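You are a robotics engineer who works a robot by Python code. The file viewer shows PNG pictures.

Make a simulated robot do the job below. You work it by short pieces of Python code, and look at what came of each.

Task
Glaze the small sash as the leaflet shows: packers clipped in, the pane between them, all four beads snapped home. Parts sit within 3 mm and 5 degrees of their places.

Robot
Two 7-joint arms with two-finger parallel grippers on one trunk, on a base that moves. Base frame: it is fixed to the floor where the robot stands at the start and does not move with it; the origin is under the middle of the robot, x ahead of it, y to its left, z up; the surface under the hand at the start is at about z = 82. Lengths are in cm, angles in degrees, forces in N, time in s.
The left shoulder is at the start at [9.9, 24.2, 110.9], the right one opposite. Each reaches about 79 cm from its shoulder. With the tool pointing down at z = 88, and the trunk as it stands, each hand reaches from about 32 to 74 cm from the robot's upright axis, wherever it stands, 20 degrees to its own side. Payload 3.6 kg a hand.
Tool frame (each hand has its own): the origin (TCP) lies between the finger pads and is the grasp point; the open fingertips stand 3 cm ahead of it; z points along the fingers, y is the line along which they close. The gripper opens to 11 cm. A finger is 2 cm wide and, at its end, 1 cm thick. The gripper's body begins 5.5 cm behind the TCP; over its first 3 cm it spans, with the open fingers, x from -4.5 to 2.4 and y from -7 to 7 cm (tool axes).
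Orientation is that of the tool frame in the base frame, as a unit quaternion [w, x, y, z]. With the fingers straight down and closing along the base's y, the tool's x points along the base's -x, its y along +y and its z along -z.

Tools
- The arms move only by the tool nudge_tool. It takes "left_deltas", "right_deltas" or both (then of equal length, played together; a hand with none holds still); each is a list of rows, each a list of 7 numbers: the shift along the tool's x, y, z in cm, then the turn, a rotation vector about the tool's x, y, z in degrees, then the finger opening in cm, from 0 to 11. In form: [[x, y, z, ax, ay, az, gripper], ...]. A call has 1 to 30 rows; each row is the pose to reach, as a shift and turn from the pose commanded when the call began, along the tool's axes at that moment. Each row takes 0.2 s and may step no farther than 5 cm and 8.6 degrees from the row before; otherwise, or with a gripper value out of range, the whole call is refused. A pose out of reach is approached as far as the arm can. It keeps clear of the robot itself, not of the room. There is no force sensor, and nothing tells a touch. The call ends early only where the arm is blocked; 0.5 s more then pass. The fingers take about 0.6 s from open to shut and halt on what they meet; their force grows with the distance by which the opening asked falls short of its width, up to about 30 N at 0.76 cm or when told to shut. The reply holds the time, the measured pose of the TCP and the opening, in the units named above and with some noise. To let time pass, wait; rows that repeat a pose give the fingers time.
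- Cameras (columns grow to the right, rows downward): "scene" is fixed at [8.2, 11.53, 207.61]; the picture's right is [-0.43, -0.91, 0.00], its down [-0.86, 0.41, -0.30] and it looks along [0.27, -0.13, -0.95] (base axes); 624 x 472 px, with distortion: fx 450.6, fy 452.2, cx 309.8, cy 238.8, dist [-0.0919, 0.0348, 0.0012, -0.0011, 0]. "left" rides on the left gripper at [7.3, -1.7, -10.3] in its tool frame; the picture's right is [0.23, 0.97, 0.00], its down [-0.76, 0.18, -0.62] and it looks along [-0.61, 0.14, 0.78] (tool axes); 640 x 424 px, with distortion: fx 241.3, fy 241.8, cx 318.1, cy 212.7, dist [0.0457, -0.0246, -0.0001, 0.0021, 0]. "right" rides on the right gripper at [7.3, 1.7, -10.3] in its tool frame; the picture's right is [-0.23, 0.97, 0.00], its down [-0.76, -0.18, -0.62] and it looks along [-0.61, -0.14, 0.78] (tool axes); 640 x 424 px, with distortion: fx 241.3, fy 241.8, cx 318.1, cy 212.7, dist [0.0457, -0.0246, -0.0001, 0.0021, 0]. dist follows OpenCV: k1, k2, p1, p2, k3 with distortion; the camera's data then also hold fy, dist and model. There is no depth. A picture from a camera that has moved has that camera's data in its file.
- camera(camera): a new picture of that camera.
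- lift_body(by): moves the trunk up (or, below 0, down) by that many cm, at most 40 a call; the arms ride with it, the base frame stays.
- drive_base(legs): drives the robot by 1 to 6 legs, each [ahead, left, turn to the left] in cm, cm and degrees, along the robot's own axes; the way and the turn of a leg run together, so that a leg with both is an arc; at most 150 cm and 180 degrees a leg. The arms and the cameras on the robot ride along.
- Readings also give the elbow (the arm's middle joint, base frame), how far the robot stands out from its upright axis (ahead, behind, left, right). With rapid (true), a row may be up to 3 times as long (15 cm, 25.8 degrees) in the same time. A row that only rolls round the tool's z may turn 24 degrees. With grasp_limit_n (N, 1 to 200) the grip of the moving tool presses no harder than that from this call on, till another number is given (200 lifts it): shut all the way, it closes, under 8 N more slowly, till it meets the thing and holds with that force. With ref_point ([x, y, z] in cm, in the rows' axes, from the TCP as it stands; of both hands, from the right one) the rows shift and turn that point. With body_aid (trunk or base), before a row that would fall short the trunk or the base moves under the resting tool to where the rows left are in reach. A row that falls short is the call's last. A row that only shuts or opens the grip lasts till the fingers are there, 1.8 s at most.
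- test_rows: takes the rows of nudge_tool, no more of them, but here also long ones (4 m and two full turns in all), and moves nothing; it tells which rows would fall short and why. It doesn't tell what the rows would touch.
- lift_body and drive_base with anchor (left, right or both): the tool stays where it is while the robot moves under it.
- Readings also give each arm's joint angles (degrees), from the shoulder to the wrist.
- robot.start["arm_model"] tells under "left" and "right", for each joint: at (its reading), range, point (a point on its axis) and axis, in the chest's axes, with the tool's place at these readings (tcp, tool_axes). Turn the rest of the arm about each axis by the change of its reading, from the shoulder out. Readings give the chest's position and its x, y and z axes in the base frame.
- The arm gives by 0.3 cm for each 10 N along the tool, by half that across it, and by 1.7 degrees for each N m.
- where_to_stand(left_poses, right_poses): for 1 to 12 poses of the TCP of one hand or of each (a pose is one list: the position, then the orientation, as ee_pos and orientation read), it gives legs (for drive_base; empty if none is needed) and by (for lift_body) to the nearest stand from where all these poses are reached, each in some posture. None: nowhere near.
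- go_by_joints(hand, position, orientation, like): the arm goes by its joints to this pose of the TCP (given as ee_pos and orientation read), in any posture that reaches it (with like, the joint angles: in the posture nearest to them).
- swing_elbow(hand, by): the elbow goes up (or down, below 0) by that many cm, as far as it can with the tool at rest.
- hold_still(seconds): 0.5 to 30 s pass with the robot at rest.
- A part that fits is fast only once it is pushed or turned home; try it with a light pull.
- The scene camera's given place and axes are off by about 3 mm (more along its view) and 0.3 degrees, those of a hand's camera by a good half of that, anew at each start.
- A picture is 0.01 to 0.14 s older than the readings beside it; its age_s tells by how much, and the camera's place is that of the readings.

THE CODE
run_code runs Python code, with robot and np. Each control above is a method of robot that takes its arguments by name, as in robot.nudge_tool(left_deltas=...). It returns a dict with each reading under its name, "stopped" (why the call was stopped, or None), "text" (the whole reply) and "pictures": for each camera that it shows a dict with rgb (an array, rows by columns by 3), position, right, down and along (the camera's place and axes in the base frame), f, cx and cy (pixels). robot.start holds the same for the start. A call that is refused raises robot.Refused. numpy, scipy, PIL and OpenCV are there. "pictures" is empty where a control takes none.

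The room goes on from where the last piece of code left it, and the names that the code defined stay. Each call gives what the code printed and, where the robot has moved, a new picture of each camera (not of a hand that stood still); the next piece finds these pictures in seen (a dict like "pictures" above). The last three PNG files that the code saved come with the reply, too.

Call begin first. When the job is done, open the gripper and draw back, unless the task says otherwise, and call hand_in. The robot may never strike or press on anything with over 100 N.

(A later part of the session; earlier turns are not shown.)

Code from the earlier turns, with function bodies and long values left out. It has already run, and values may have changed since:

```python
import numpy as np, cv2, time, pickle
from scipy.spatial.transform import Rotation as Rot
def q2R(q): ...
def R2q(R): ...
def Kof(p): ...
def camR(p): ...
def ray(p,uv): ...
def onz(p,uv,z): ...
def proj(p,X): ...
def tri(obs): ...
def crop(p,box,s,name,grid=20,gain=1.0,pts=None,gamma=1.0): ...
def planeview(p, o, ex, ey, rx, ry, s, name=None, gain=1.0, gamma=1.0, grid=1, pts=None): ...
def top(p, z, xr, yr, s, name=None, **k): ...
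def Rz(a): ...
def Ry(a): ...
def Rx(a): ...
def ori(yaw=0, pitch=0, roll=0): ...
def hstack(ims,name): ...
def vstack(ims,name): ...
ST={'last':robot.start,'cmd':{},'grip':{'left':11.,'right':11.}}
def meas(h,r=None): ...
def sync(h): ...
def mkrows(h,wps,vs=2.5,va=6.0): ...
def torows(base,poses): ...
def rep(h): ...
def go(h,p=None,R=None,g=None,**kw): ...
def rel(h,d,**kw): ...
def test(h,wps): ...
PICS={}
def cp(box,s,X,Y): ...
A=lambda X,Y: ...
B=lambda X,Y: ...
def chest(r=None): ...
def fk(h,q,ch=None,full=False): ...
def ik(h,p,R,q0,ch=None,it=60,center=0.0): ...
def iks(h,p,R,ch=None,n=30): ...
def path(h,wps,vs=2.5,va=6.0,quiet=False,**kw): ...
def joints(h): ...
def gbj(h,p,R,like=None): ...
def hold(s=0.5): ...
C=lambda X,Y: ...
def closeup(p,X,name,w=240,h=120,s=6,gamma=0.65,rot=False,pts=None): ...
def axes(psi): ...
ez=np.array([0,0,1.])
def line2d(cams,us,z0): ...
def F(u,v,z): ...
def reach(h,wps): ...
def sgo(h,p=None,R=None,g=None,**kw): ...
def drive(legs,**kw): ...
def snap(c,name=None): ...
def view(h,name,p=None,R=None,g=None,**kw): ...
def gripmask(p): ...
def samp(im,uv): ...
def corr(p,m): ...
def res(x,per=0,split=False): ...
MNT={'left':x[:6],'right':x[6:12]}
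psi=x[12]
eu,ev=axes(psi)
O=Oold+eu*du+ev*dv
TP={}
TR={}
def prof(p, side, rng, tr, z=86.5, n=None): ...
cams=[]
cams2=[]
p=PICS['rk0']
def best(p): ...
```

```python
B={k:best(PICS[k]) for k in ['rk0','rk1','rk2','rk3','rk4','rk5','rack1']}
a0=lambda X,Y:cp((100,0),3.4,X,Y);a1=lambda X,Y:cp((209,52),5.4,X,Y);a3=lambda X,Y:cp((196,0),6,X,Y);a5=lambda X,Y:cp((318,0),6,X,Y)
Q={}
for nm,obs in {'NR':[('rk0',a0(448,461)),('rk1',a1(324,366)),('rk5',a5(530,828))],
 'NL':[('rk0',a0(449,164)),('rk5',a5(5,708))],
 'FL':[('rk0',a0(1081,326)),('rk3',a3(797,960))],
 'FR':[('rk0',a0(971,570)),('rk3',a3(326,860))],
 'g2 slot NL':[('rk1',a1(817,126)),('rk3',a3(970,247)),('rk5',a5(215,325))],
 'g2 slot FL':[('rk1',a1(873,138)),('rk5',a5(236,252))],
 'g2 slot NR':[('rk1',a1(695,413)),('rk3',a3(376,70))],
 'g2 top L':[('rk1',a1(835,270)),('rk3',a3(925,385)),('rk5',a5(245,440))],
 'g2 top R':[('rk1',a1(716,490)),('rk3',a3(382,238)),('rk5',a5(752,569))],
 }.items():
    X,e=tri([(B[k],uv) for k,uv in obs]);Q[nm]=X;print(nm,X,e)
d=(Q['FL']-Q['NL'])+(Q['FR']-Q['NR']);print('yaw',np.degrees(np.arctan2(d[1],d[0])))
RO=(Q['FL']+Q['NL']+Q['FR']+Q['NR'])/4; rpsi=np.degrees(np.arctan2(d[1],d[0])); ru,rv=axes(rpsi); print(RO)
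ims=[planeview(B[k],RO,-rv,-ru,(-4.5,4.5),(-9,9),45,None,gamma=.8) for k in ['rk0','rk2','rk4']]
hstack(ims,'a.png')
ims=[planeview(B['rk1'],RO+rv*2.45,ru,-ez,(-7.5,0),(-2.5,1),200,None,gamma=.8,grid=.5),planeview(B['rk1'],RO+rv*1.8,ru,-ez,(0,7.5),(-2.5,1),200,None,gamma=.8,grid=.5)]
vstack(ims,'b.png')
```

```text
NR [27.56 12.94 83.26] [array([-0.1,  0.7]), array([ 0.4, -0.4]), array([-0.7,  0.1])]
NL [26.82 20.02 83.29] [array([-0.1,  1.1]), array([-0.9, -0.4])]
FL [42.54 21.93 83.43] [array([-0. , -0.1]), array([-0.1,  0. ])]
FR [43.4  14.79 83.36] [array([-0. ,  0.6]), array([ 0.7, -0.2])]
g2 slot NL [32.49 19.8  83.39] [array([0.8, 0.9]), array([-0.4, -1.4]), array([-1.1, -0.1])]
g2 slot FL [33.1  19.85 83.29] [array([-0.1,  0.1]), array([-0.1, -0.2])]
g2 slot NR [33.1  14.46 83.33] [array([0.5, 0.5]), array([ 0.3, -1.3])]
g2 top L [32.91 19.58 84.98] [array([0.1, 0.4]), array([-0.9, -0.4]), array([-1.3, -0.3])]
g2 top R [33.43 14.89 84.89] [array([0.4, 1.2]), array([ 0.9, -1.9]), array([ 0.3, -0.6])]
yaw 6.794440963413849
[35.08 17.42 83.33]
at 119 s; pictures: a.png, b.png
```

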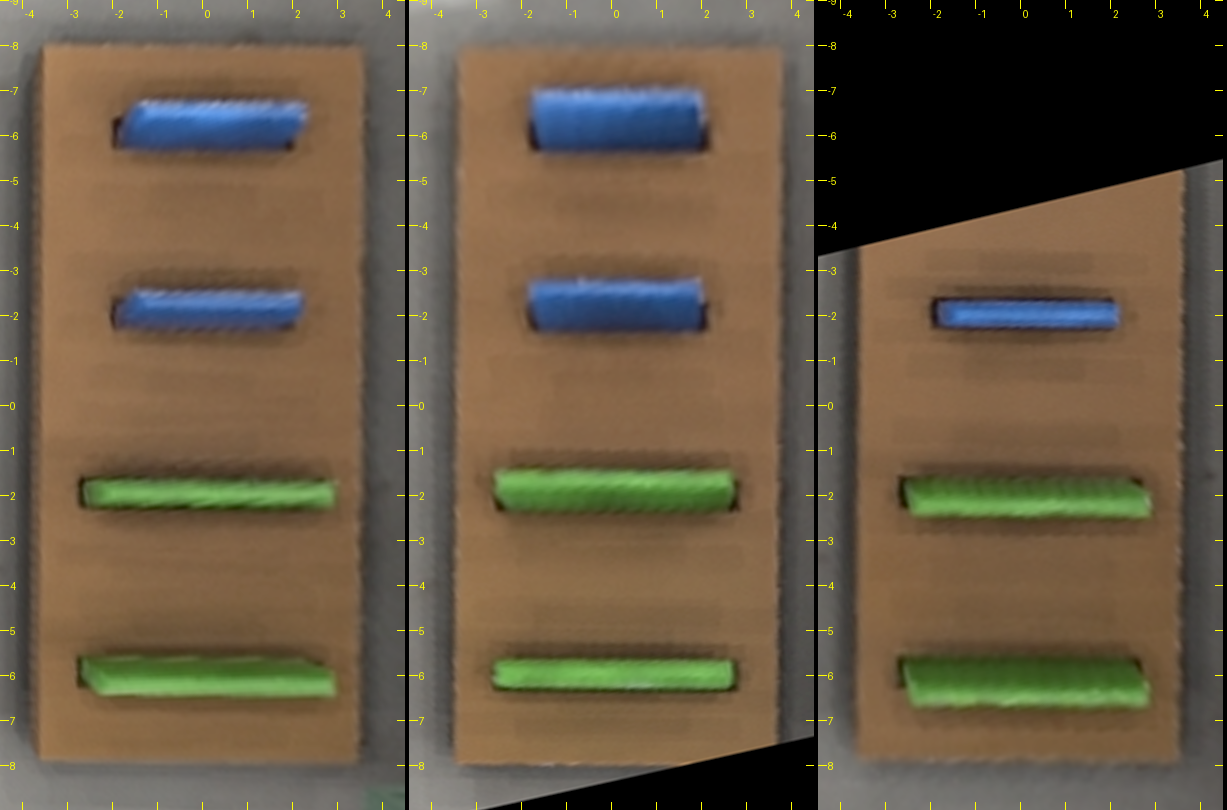

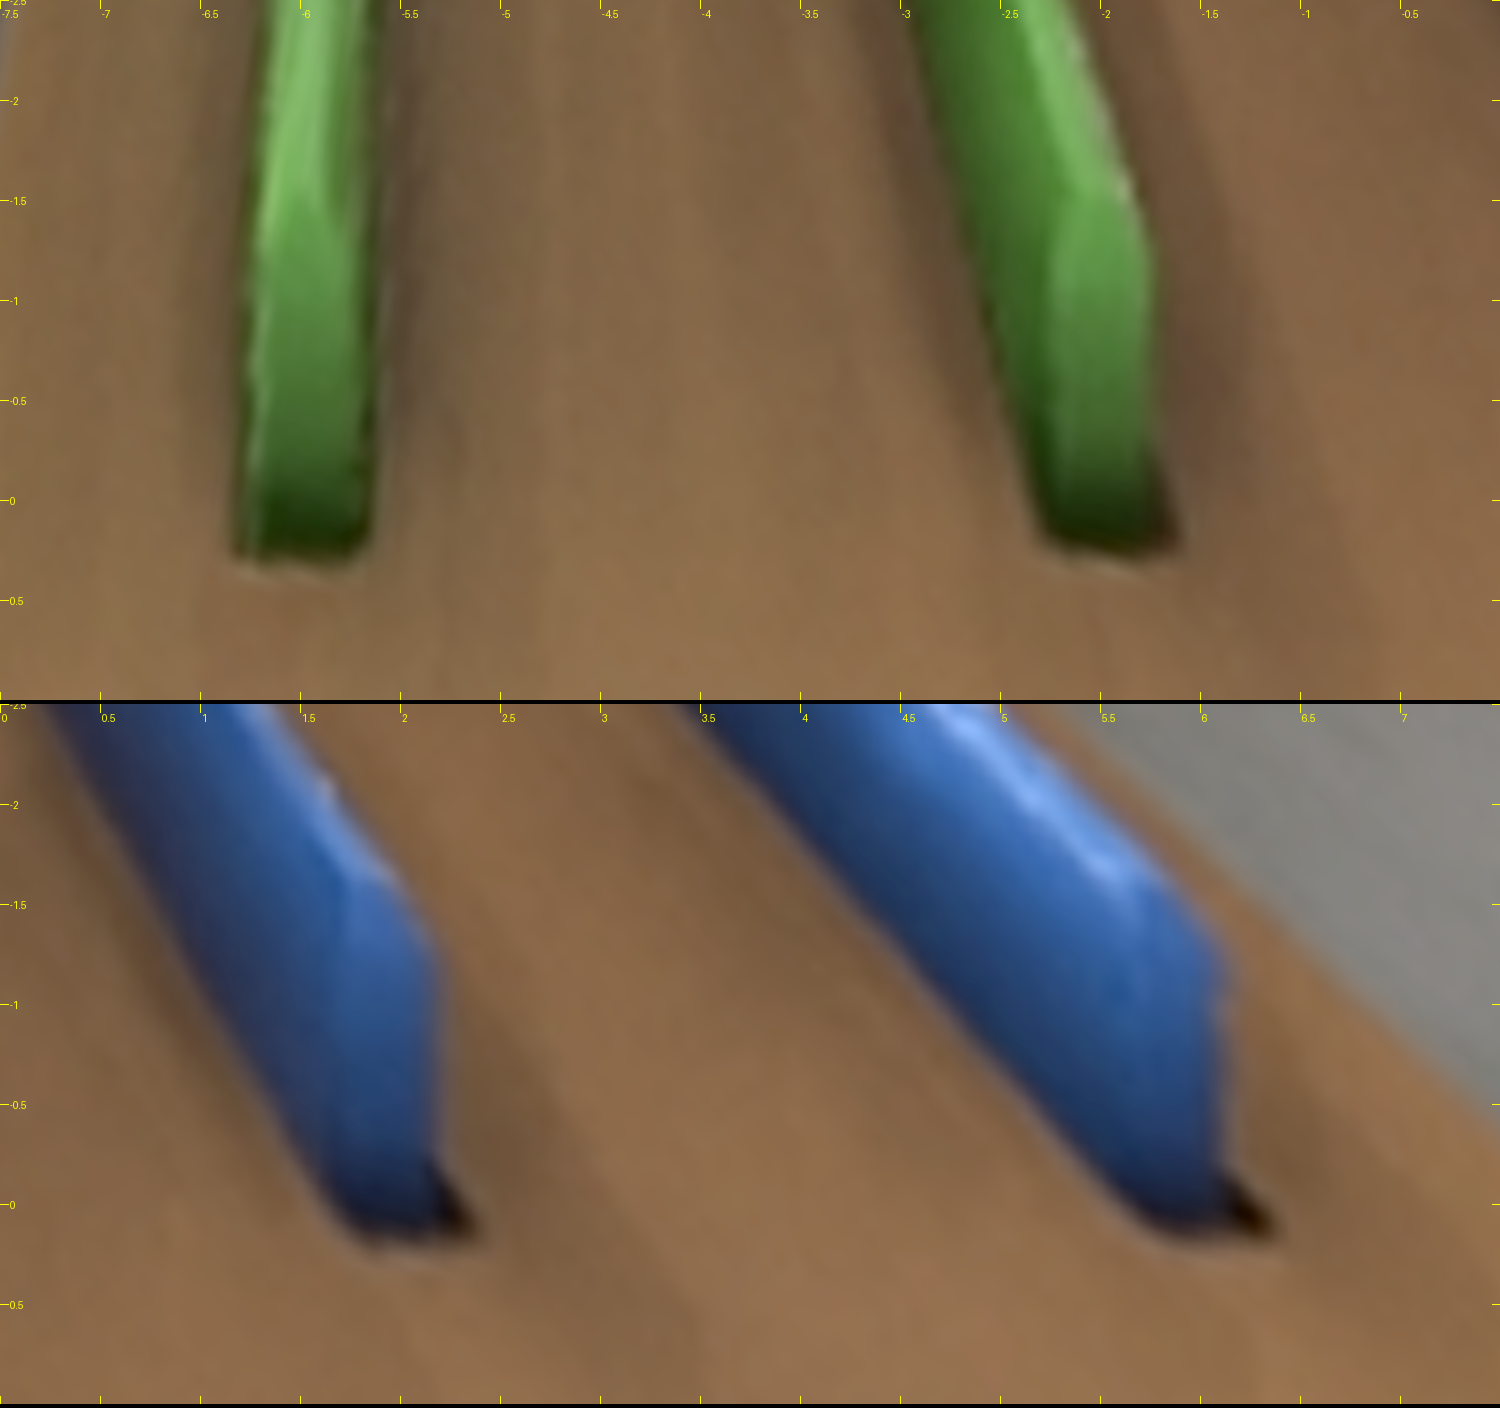

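```python
def toolcam(p):
    h=p['cam'];q=dict(p);q['position']=TP[h];q['right'],q['down'],q['along']=TR[h].T;return q
view('left','fg11',[30,19,97],ori(6.5-180,10))
view('left','fg7',g=7.0)
ims=[]
for k in ['fg11','fg7']:
    w=PICS[k]['w']
    for sg in(-1,1):
        ims.append(planeview(toolcam(PICS[k]),[0,sg*w/2,0],[1,0,0],[0,0,1],(-2.2,2.2),(-4,4.5),85,None,grid=.5,gamma=.8))
hstack(ims,'a.png')
```

```text
left t 121.3 pos [29.97 19.11 96.88] err [-0.03  0.11 -0.12] rot err [-0.23 -0.13 -0.04] w 11.01
   cam in tool [  7.17  -1.62 -10.52] [ 0.18  0.1  -0.01] q [ 111.1   51.3  -89.9  127.1  145.7 -114.2  -59.5]
left t 122.4 pos [30.19 19.09 96.97] err [ 0.19  0.09 -0.03] rot err [-0.24 -0.13 -0.15] w 7.0
   cam in tool [  7.    -1.61 -10.4 ] [ 0.28  0.04 -0.11] q [ 111.1   51.2  -89.9  127.1  145.7 -114.1  -59.4]
at 122 s; pictures: scene, left, a.png
```

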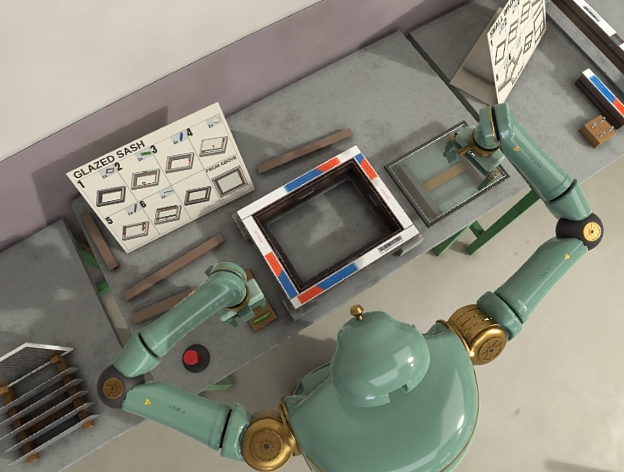

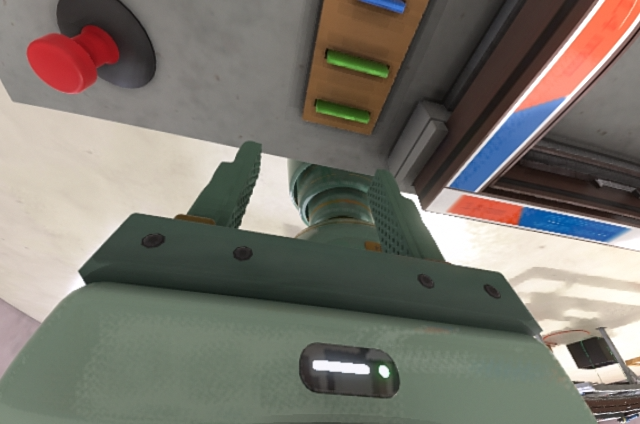

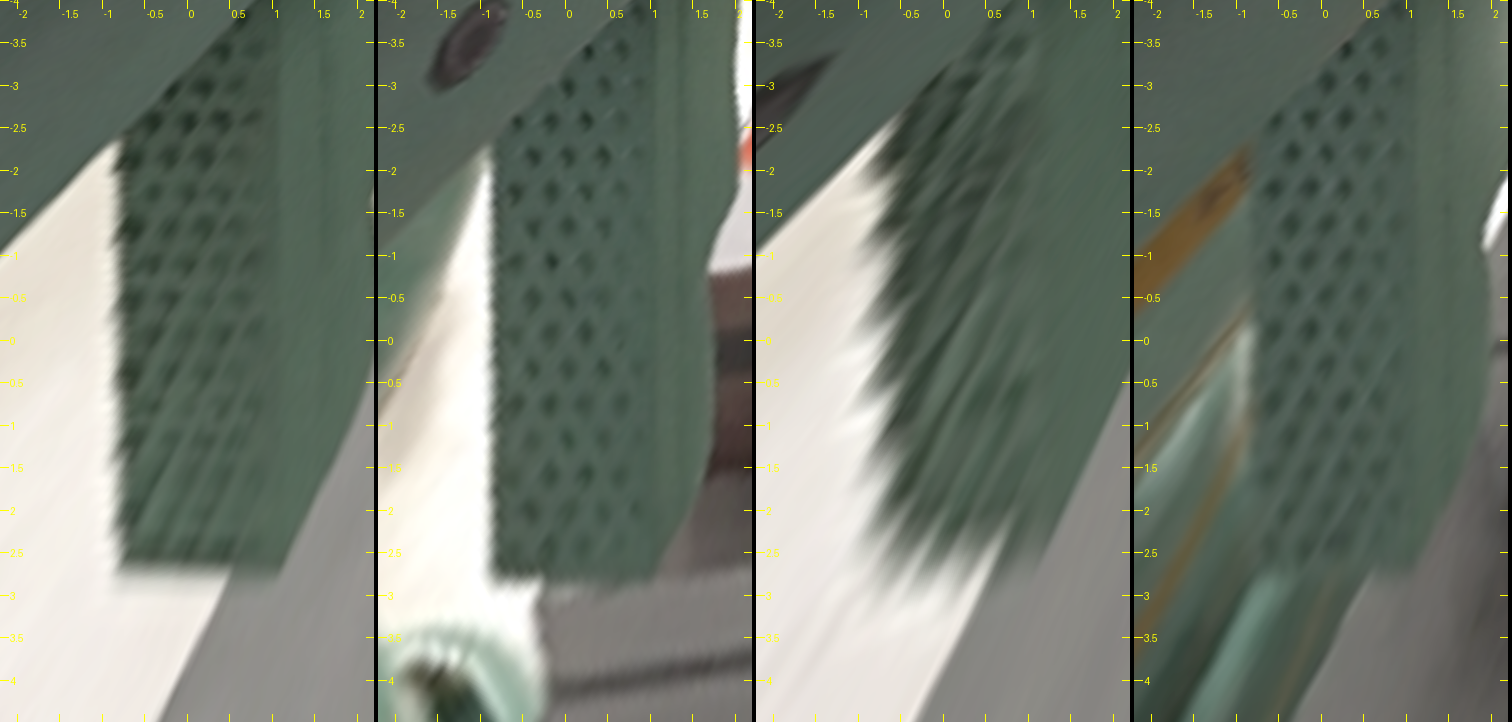

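```python
rpsi=6.65; ru,rv=axes(rpsi); RO=np.array([35.08,17.42,0])-rv*0.04
def RK(u,v,z): return RO+ru*u+rv*v+ez*z
def tcp_for(pt,target,R): return np.array(target)-R@np.array(pt,float)
def tcpof(q):
    h=q['cam'];R=camR(q)@TR[h].T; return q['position']-R@TP[h],R
def look(h,name):
    hold(); p=snap(h,name); q=best(p); B[name]=q; P,R=tcpof(q); pc,Rc=ST['cmd'][h]
    print(name,'est',P,'est-cmd',P-pc,'rot',Rot.from_matrix(R@Rc.T).as_rotvec(degrees=True),'w',p['w'])
    return q
TILT=5
Rg=ori(rpsi-180,TILT)
G1=tcp_for([-1,0,3],RK(-5.96-0.25+0.08,0,83.8),Rg)
print(G1)
sgo('left',G1+ez*5,Rg,6.4)
go('left',G1+ez*1.8,vs=1.5)
q=look('left','g1a')
P,R=tcpof(q);print('corner in rack frame',(P+R@[-1,0,3]-RO)@np.c_[ru,rv,ez])
a=planeview(q,RK(0,0,83.33),rv,-ru,(-5,5),(0.5,9),75,None,grid=.5,gamma=.8)
b=planeview(q,RK(0,0,84.95),rv,-ru,(-5,5),(0.5,9),75,None,grid=.5,gamma=.8)
hstack([a,b],'a.png')
```

```text
[30.25 16.82 86.7 ]
left t 123.5 pos [30.54 16.76 91.76] err [ 0.29 -0.06  0.06] rot err [-0.06 -0.07 -0.22] w 6.44
left t 124.5 pos [30.48 16.85 88.48] err [ 0.23  0.03 -0.02] rot err [-0.06 -0.07 -0.22] w 6.44
g1a est [30.36 16.87 88.48] est-cmd [ 0.12  0.06 -0.03] rot [-0.14 -0.05 -0.2 ] w 6.44
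corner in rack frame [-6.01  0.04 85.57]
at 125 s; pictures: scene, left, a.png
```

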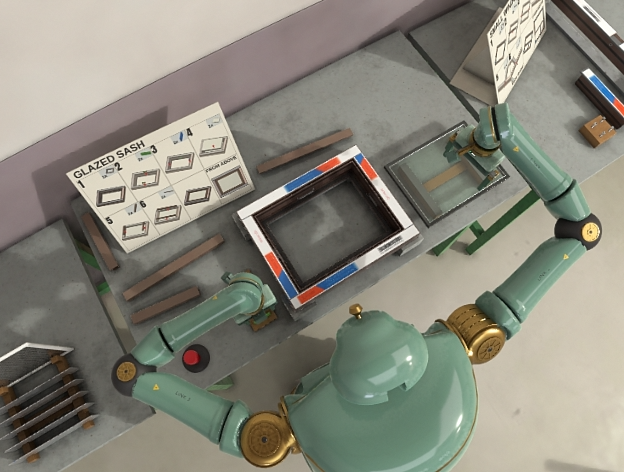

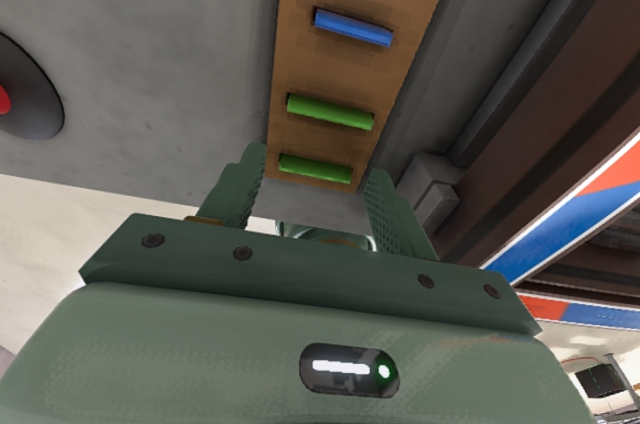

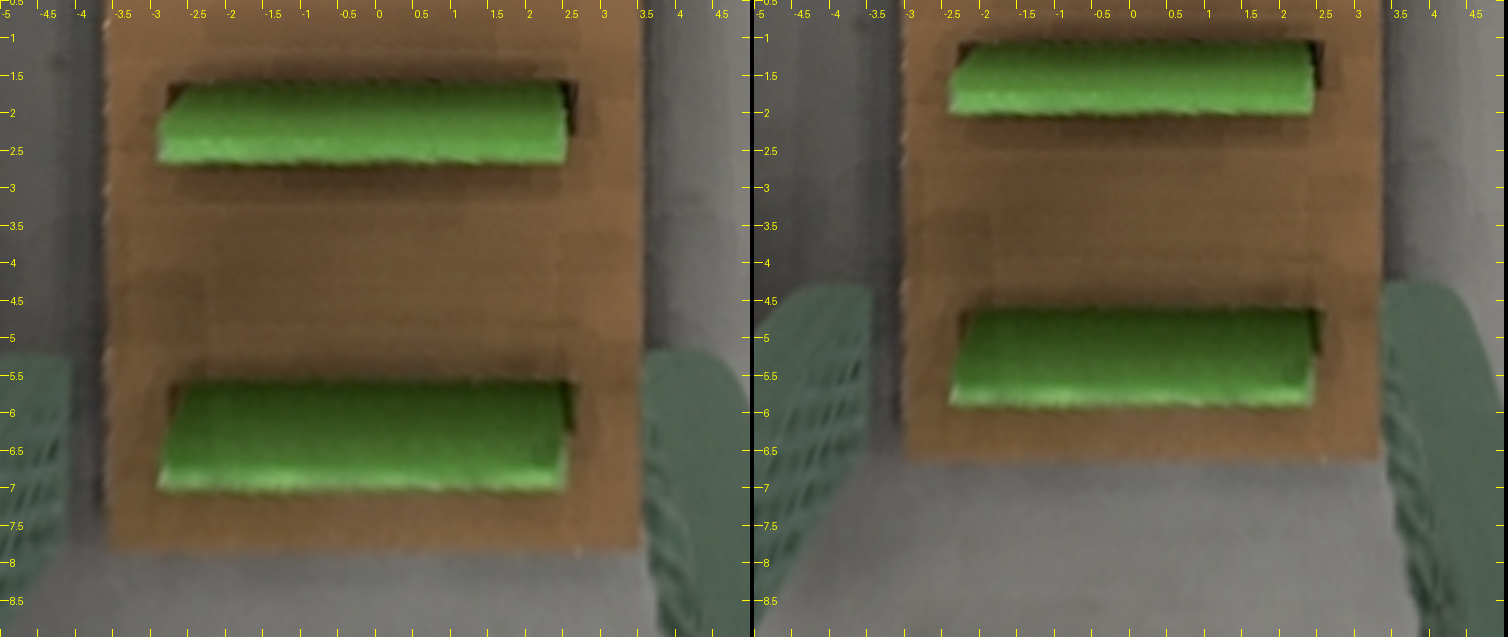

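```python
go('left',G1-ru*0.04,vs=1.0)
q=look('left','g1b')
P,R=tcpof(q);print('corner in rack frame',(P+R@[-1,0,3]-RO)@np.c_[ru,rv,ez])
a=planeview(q,RK(0,0,83.33),rv,-ru,(-5,5),(0.5,9),75,None,grid=.5,gamma=.8)
b=planeview(q,RK(0,0,84.95),rv,-ru,(-5,5),(0.5,9),75,None,grid=.5,gamma=.8)
hstack([a,b],'a.png')
```

```text
left t 125.8 pos [30.19 16.85 86.75] err [-0.02  0.04  0.05] rot err [-0.06 -0.07 -0.22] w 6.44
g1b est [30.24 16.88 86.74] est-cmd [0.03 0.07 0.04] rot [-0.11 -0.09 -0.28] w 6.44
corner in rack frame [-6.12  0.06 83.84]
at 126 s; pictures: scene, left, a.png
```

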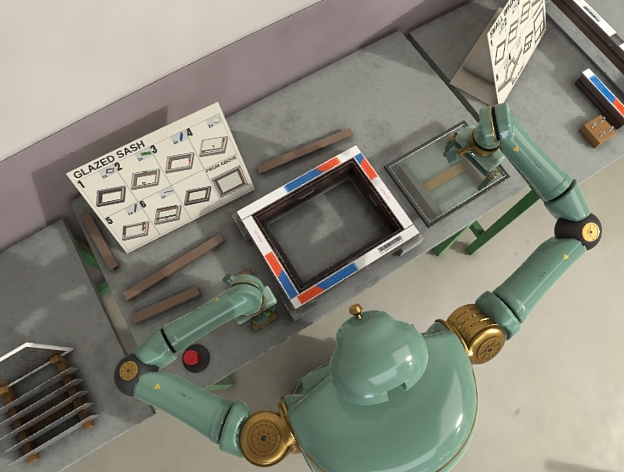

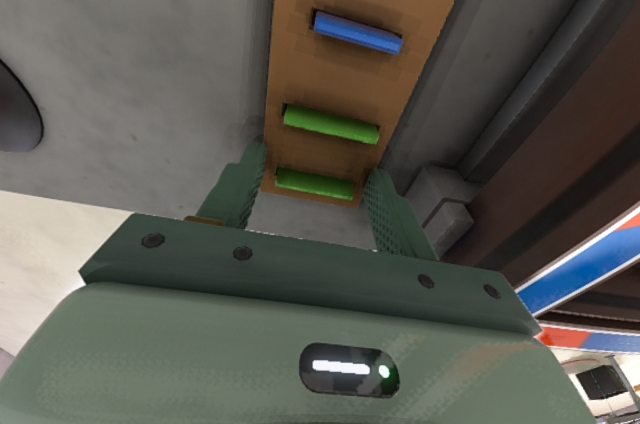

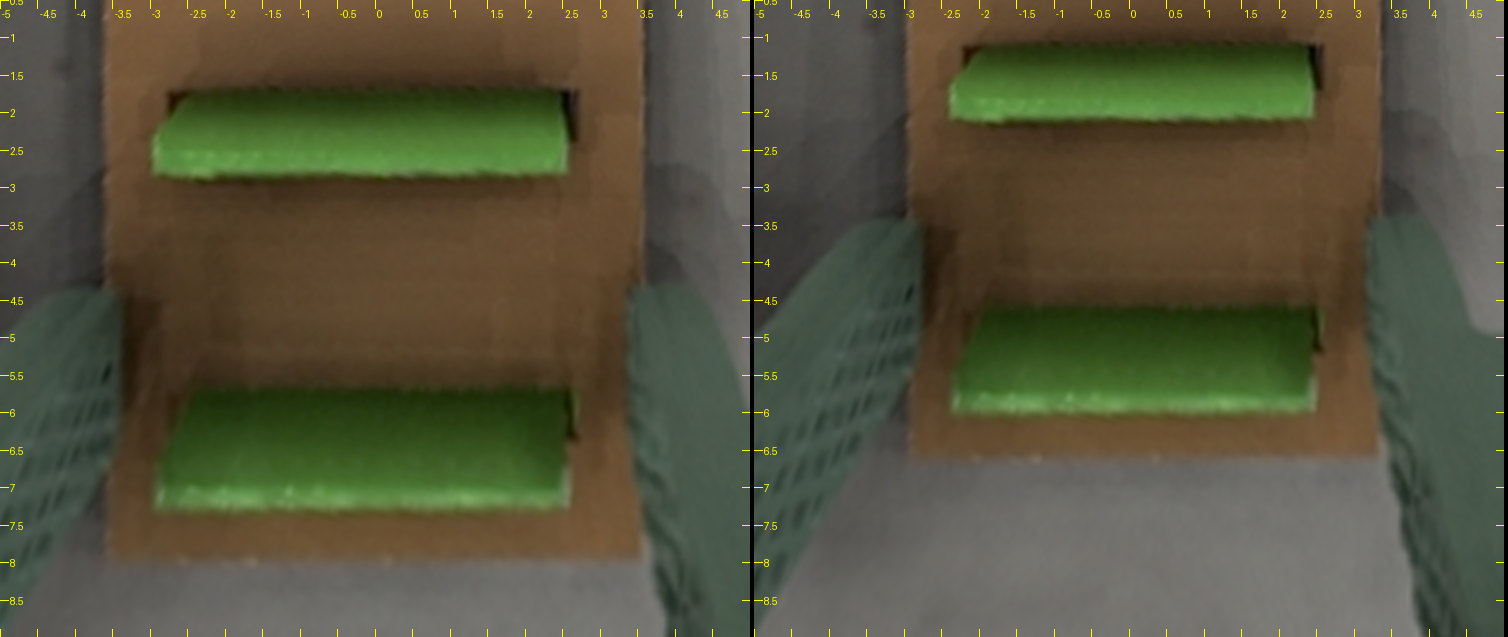

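```python
go('left',g=5.4)
go('left',g=3.5,grasp_limit_n=20)
q=look('left','g1c')
rel('left',[0,0,1.0],vs=0.5); rel('left',[0,0,3.0],vs=1.5)
q2=look('left','g1d')
a=crop(q,(230,110,410,230),6,None);b=crop(q2,(230,110,410,230),6,None)
vstack([a,b],'a.png')
```

```text
left t 126.8 pos [30.29 16.94 86.85] err [0.08 0.13 0.15] rot err [-0.06 -0.07 -0.22] w 5.41
left t 127.5 pos [30.28 16.97 86.81] err [0.07 0.16 0.11] rot err [-0.17 -0.07 -0.21] w 4.9
g1c est [30.28 16.96 86.76] est-cmd [0.08 0.15 0.05] rot [-0.19 -0.01 -0.25] w 4.9
left t 128.7 pos [30.23 16.93 87.63] err [ 0.02  0.12 -0.07] rot err [-0.06 -0.07 -0.22] w 4.9
left t 129.6 pos [30.16 16.96 90.66] err [-0.05  0.15 -0.04] rot err [-0.06 -0.07 -0.22] w 4.9
g1d est [30.21 16.98 90.7 ] est-cmd [ 0.    0.17 -0.01] rot [-0.03 -0.07 -0.26] w 4.9
at 130 s; pictures: scene, left, a.png
```

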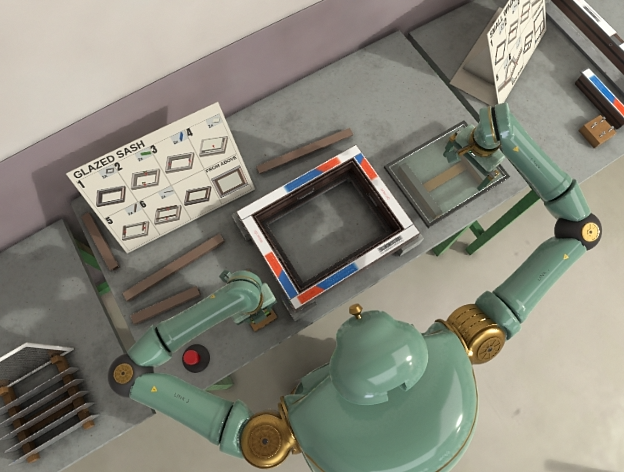

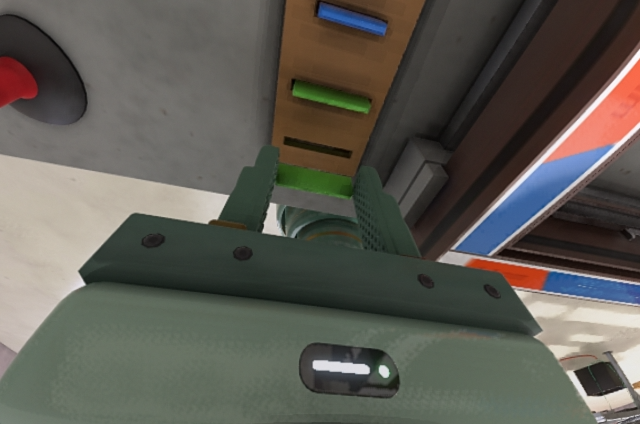

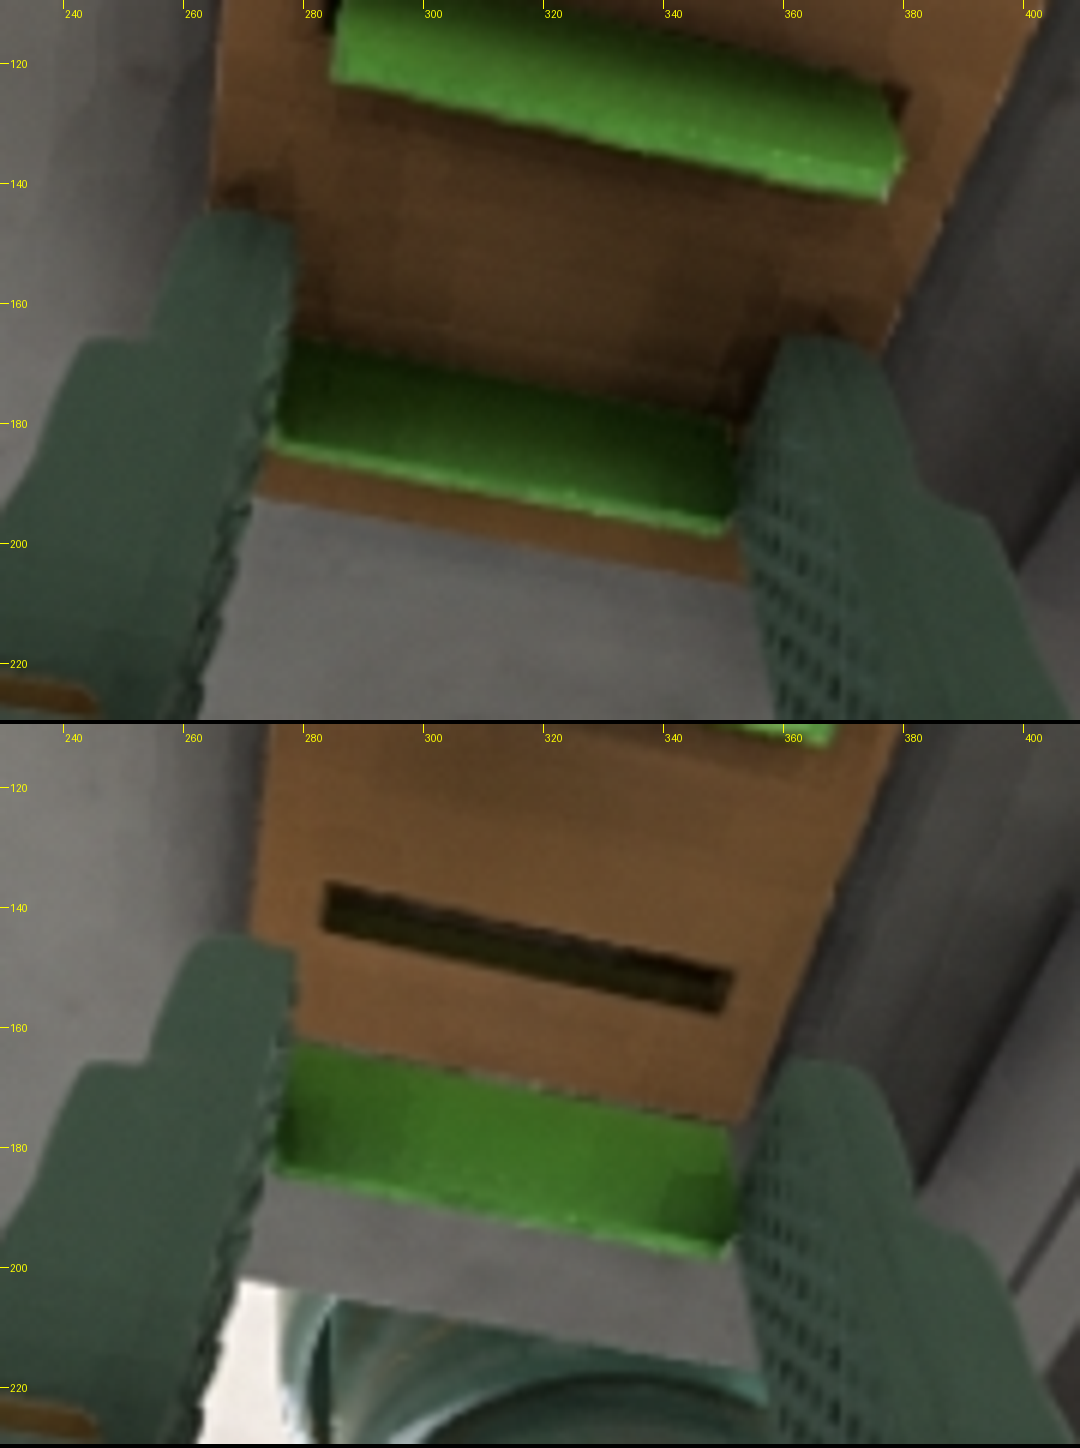

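```python
def packview(p,off=0.42,tilt=TILT,name=None):
    # plane of the packer's inner face, in the tool frame; down = packer's down
    t=np.radians(tilt); dn=np.array([np.sin(t),0,np.cos(t)]); inn=np.array([np.cos(t),0,-np.sin(t)])
    return planeview(toolcam(p),np.array([-1,0,3.])+inn*off,[0,1,0],dn,(-3.5,3.5),(-2.5,2.5),100,name,grid=.5,gamma=.7)
a=packview(PICS['g1d'])
sgo('left',[31,16,98],None)
Rn=ori(psi-180,TILT)
sgo('left',F(-8,0,98),Rn)
q=look('left','g1e'); b=packview(PICS['g1e']);hstack([a,b],'a.png')
print(joints('left'))
iks('right',F(-8,-13,98),ori(psi+90,55)); print(joints('right'))
```

```text
left t 131.0 pos [30.96 16.22 98.01] err [-0.04  0.22  0.01] rot err [-0.06 -0.07 -0.22] w 4.9
left t 133.9 pos [ 36.32 -11.23  97.82] err [-0.09 -0.11 -0.18] rot err [-0.06 -0.07 -0.06] w 4.9
g1e est [ 36.3  -11.17  97.81] est-cmd [-0.11 -0.05 -0.19] rot [-0.05 -0.07 -0.07] w 4.9
[ 113.4   -7.   -90.6   77.4  141.  -109.9  -53.7]
[ 53.  61. -28. 107. -90. 101.  89.] margin 37 elbow [ 14.6  -50.85  99.81]
[ 88.  72. -76. 107. -66.  82.  84.] margin 37 elbow [ 14.08 -53.08 108.25]
[101.  73. -90. 107. -61.  78.  82.] margin 37 elbow [ 14.14 -53.15 110.1 ]
[  52.   60.  -27.  107.  152. -102.  -28.] margin 12 elbow [ 14.67 -50.62  99.35]
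[ 63.  67. -43. 107. 155. -92. -37.] margin 9 elbow [ 14.22 -52.17 103.29]
[ 150.9   71.7 -118.8   96.1 -123.6  133.6 -131.4]
at 134 s; pictures: scene, left, a.png
```

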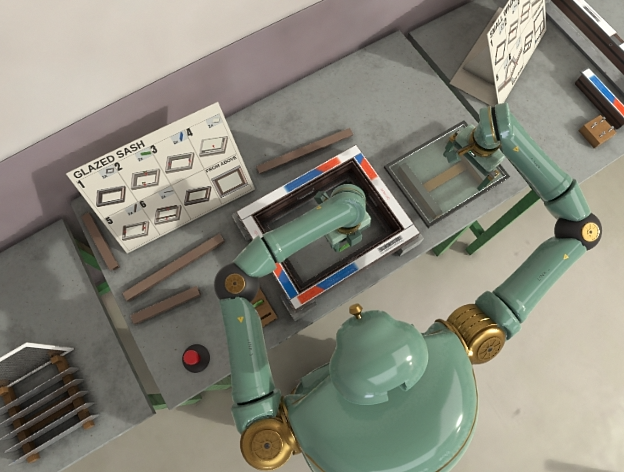

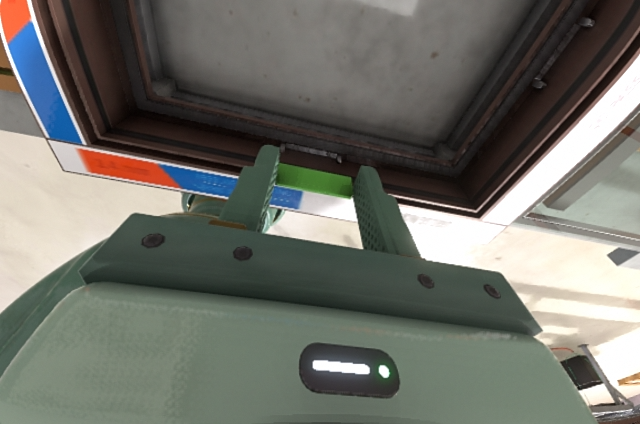

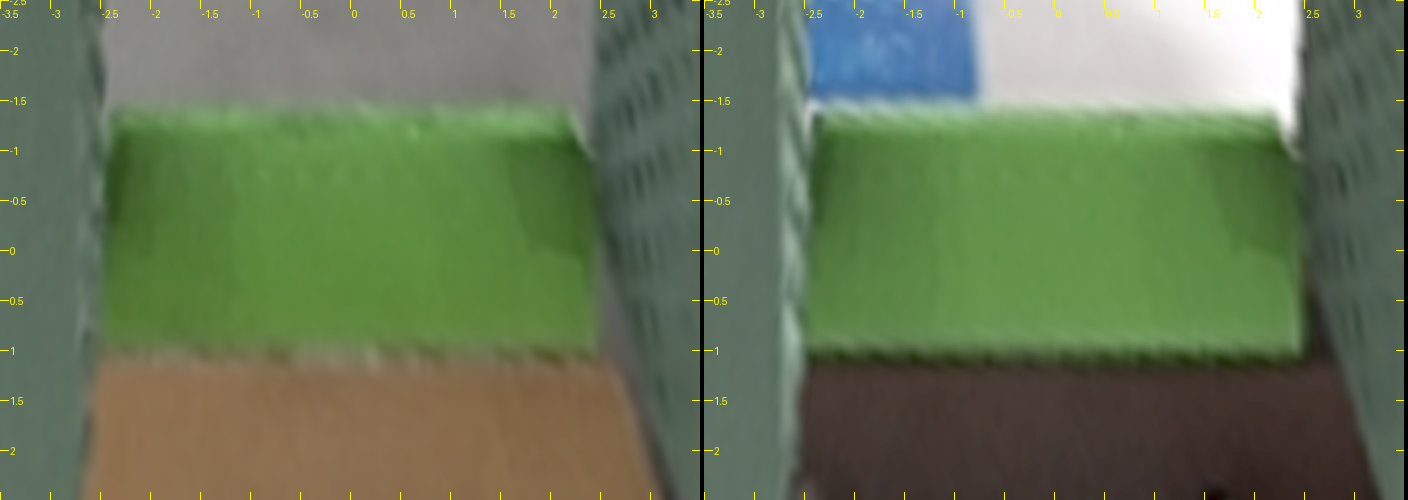

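```python
sgo('right',[38,-42,108],ori(psi-180,0),va=8)
sgo('right',[38,-38,106],ori(psi-270,10),va=8)
sgo('right',F(-9,-18,101),ori(psi-270,52))
sgo('right',F(-8,-11.5,98.5),ori(psi-270,52))
q=look('right','side1'); print(joints('right'))
Pl,Rl=tcpof(B['g1e'])
c=Pl+Rl@[-1,0,3]; print('corner',(c-O)@np.c_[eu,ev,ez])
planeview(q,c-ev*2.45,eu,-ez,(-3,4),(-4,3),130,'a.png',grid=.5,gamma=.8)
```

```text
right t 137.4 pos [ 37.84 -41.93 108.04] err [-0.16  0.07  0.04] rot err [-0.33 -0.25 -0.3 ] w 10.99
right t 140.1 pos [ 37.73 -37.81 106.08] err [-0.27  0.19  0.08] rot err [-0.16 -0.14 -0.39] w 10.99
right t 142.1 pos [ 37.36 -29.03 101.08] err [-0.09  0.09  0.08] rot err [-0.32 -0.03  0.01] w 10.99
right t 143.2 pos [ 37.46 -22.31  98.56] err [-0.25  0.24  0.06] rot err [ 0.04 -0.08  0.15] w 10.99
side1 est [ 37.46 -22.41  98.56] est-cmd [-0.25  0.14  0.06] rot [ 0.03 -0.28  0.1 ] w 10.99
[ 90.4  71.1 -76.  109.7 -69.5  80.3  90.3]
corner [-9.37 -0.03 94.91]
at 144 s; pictures: scene, right, a.png
```

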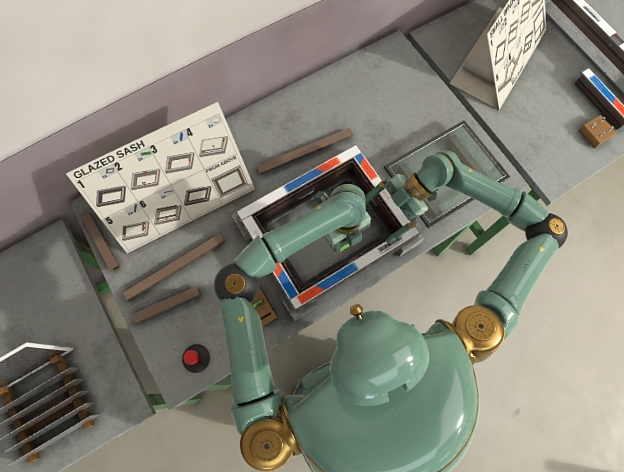

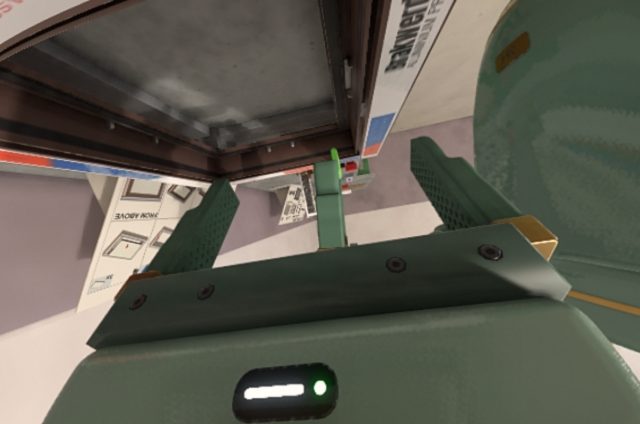

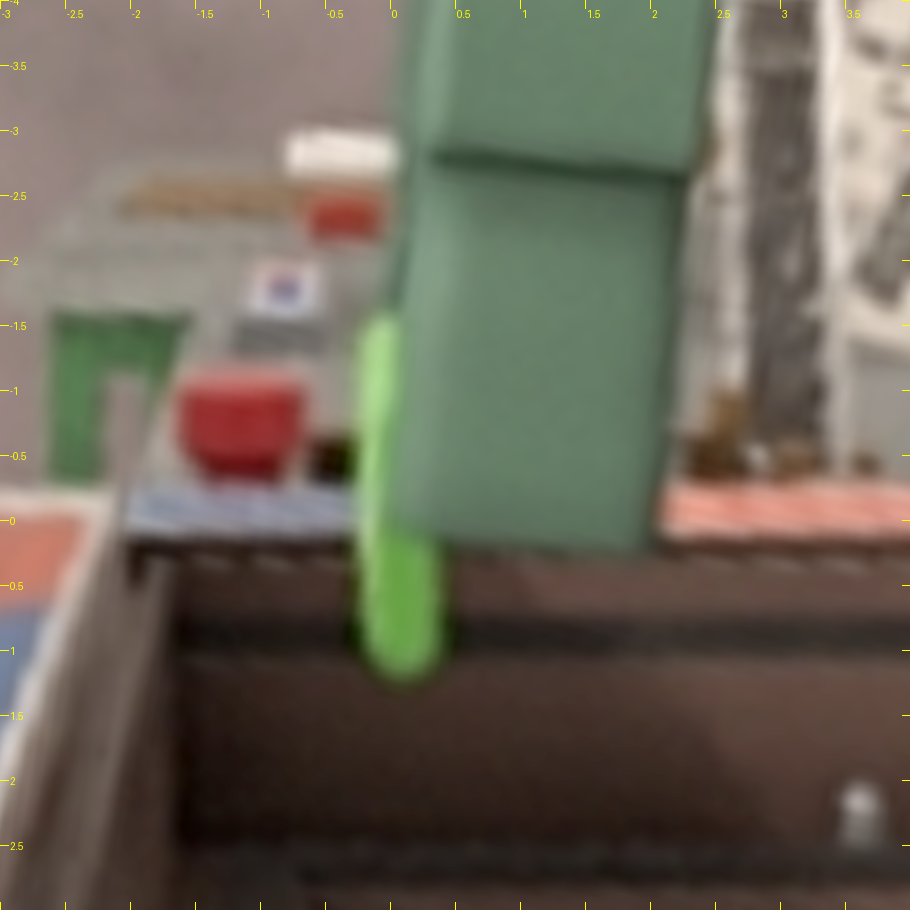

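```python
sgo('right',F(-9,-20,102),ori(psi-270,52))
sgo('right',[38,-42,108],ori(psi-270,10))
HALF=[11.92,15.92,11.92,15.92]
def NT(side):
    N=[eu,ev,-eu,-ev][side];return N,np.cross(ez,N)
def SF(side,n,t,z):
    N,T=NT(side); return O+N*n+T*t+ez*z
def inside(side,X):
    N,T=NT(side); return (np.array(X)-O)@np.c_[N,T,ez]
def clipview(q,side,name=None,z=86.6):
    N,T=NT(side);h=HALF[side]
    pts=[(t,n) for t in ([-2.45,2.45] if side%2==0 else [-1.8,1.8]) for n in (h-0.51,h)]
    return planeview(q,O+ez*z,T,N,(-5,5),(h-4,h+4),75,name,grid=.5,gamma=.55,pts=pts)
def corner(q,side):
    P,R=tcpof(q); c=inside(side,P+R@[-1,0,3]); print('corner n,t,z',c); return c
side=2
go('left',tcp_for([-1,0,3],SF(side,11.3,0,93),Rn),Rn)
go('left',tcp_for([-1,0,3],SF(side,11.4,0,89.3),Rn),vs=1.5)
q=look('left','g1f');corner(q,side);clipview(q,side,'a.png')
```

```text
right t 145.0 pos [ 37.49 -31.16 102.13] err [-0.19 -0.05  0.13] rot err [ 0.13 -0.22 -0.1 ] w 10.99
right t 146.8 pos [ 37.96 -41.87 108.19] err [-0.04  0.13  0.19] rot err [ 0.07  0.12 -0.37] w 10.99
left t 147.5 pos [ 34.45 -11.37  95.74] err [ 0.07 -0.02 -0.16] rot err [-0.06 -0.07 -0.06] w 4.9
left t 148.5 pos [ 34.27 -11.35  92.07] err [-0.02  0.01 -0.13] rot err [-0.06 -0.07 -0.06] w 4.9
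g1f est [ 34.29 -11.38  92.11] est-cmd [ 0.01 -0.02 -0.09] rot [-0.13  0.   -0.13] w 4.9
corner n,t,z [11.4   0.02 89.21]
at 149 s; pictures: scene, right, left, a.png
```

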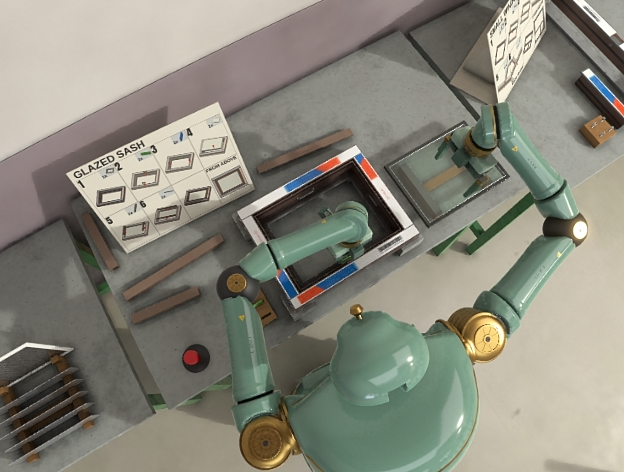

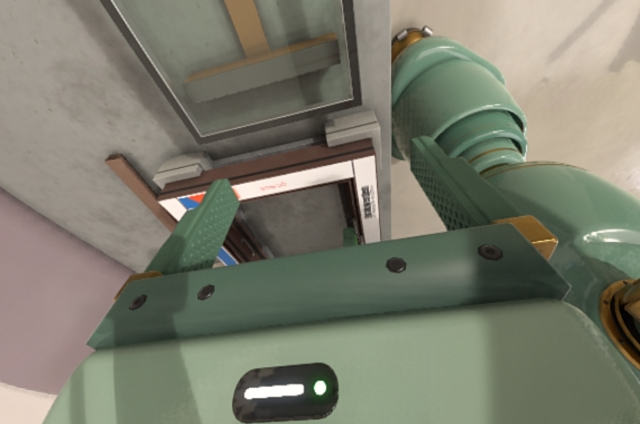

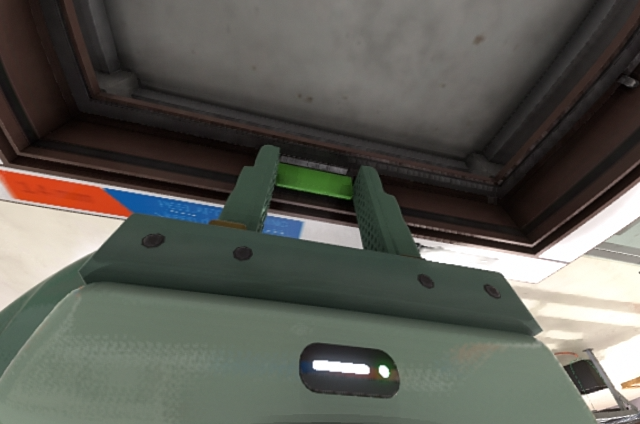

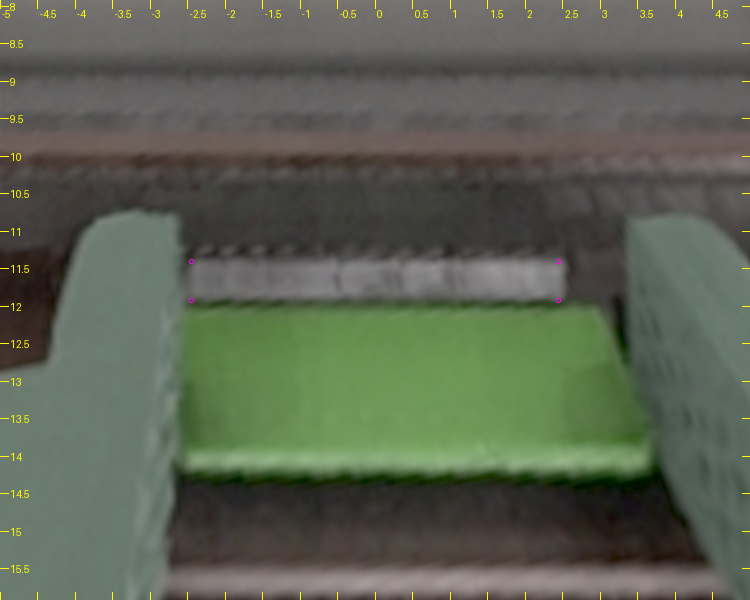

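```python
def stepto(h,side,n,t,z,R,pt=[-1,0,3],vs=0.5,**kw):
    go(h,tcp_for(pt,SF(side,n,t,z),R),R,vs=vs,quiet=True,**kw); hold()
    p=snap(h); q=best(p); P,Rr=tcpof(q); c=inside(side,P+Rr@np.array(pt,float))
    N,T=NT(side)
    print('cmd %.2f %.2f %.2f'%(n,t,z),'est',c,'diff',c-[n,t,z],'rot',Rot.from_matrix(Rr@R.T).as_rotvec(degrees=True)@np.c_[N,T,ez],'w',p['w'])
    q['raw']=p
    return q
q=stepto('left',side,11.76,0.04,89.2,Rn,grasp_limit_n=30)
qs=[]
for z in (88.8,88.5,88.2,87.9):
    qs.append(stepto('left',side,11.76,0.04,z,Rn))
hstack([clipview(qs[1],side),clipview(qs[3],side)],'a.png')
hstack([packview(qs[1]),packview(qs[3])],'b.png')
```

```text
cmd 11.76 0.04 89.20 est [11.6   0.12 89.16] diff [-0.16  0.08 -0.04] rot [ 0.05 -0.03 -0.07] w 4.89
cmd 11.76 0.04 88.80 est [11.69 -0.06 88.73] diff [-0.07 -0.1  -0.07] rot [ 0.06 -0.07 -0.03] w 4.89
cmd 11.76 0.04 88.50 est [11.75 -0.05 88.55] diff [-0.01 -0.09  0.05] rot [ 0.07 -0.07 -0.06] w 4.89
cmd 11.76 0.04 88.20 est [11.69 -0.05 88.12] diff [-0.07 -0.09 -0.08] rot [ 0.14  0.01 -0.05] w 4.89
cmd 11.76 0.04 87.90 est [11.72 -0.06 87.84] diff [-0.04 -0.1  -0.06] rot [ 0.13 -0.04 -0.09] w 4.89
at 155 s; pictures: scene, left, a.png, b.png
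```

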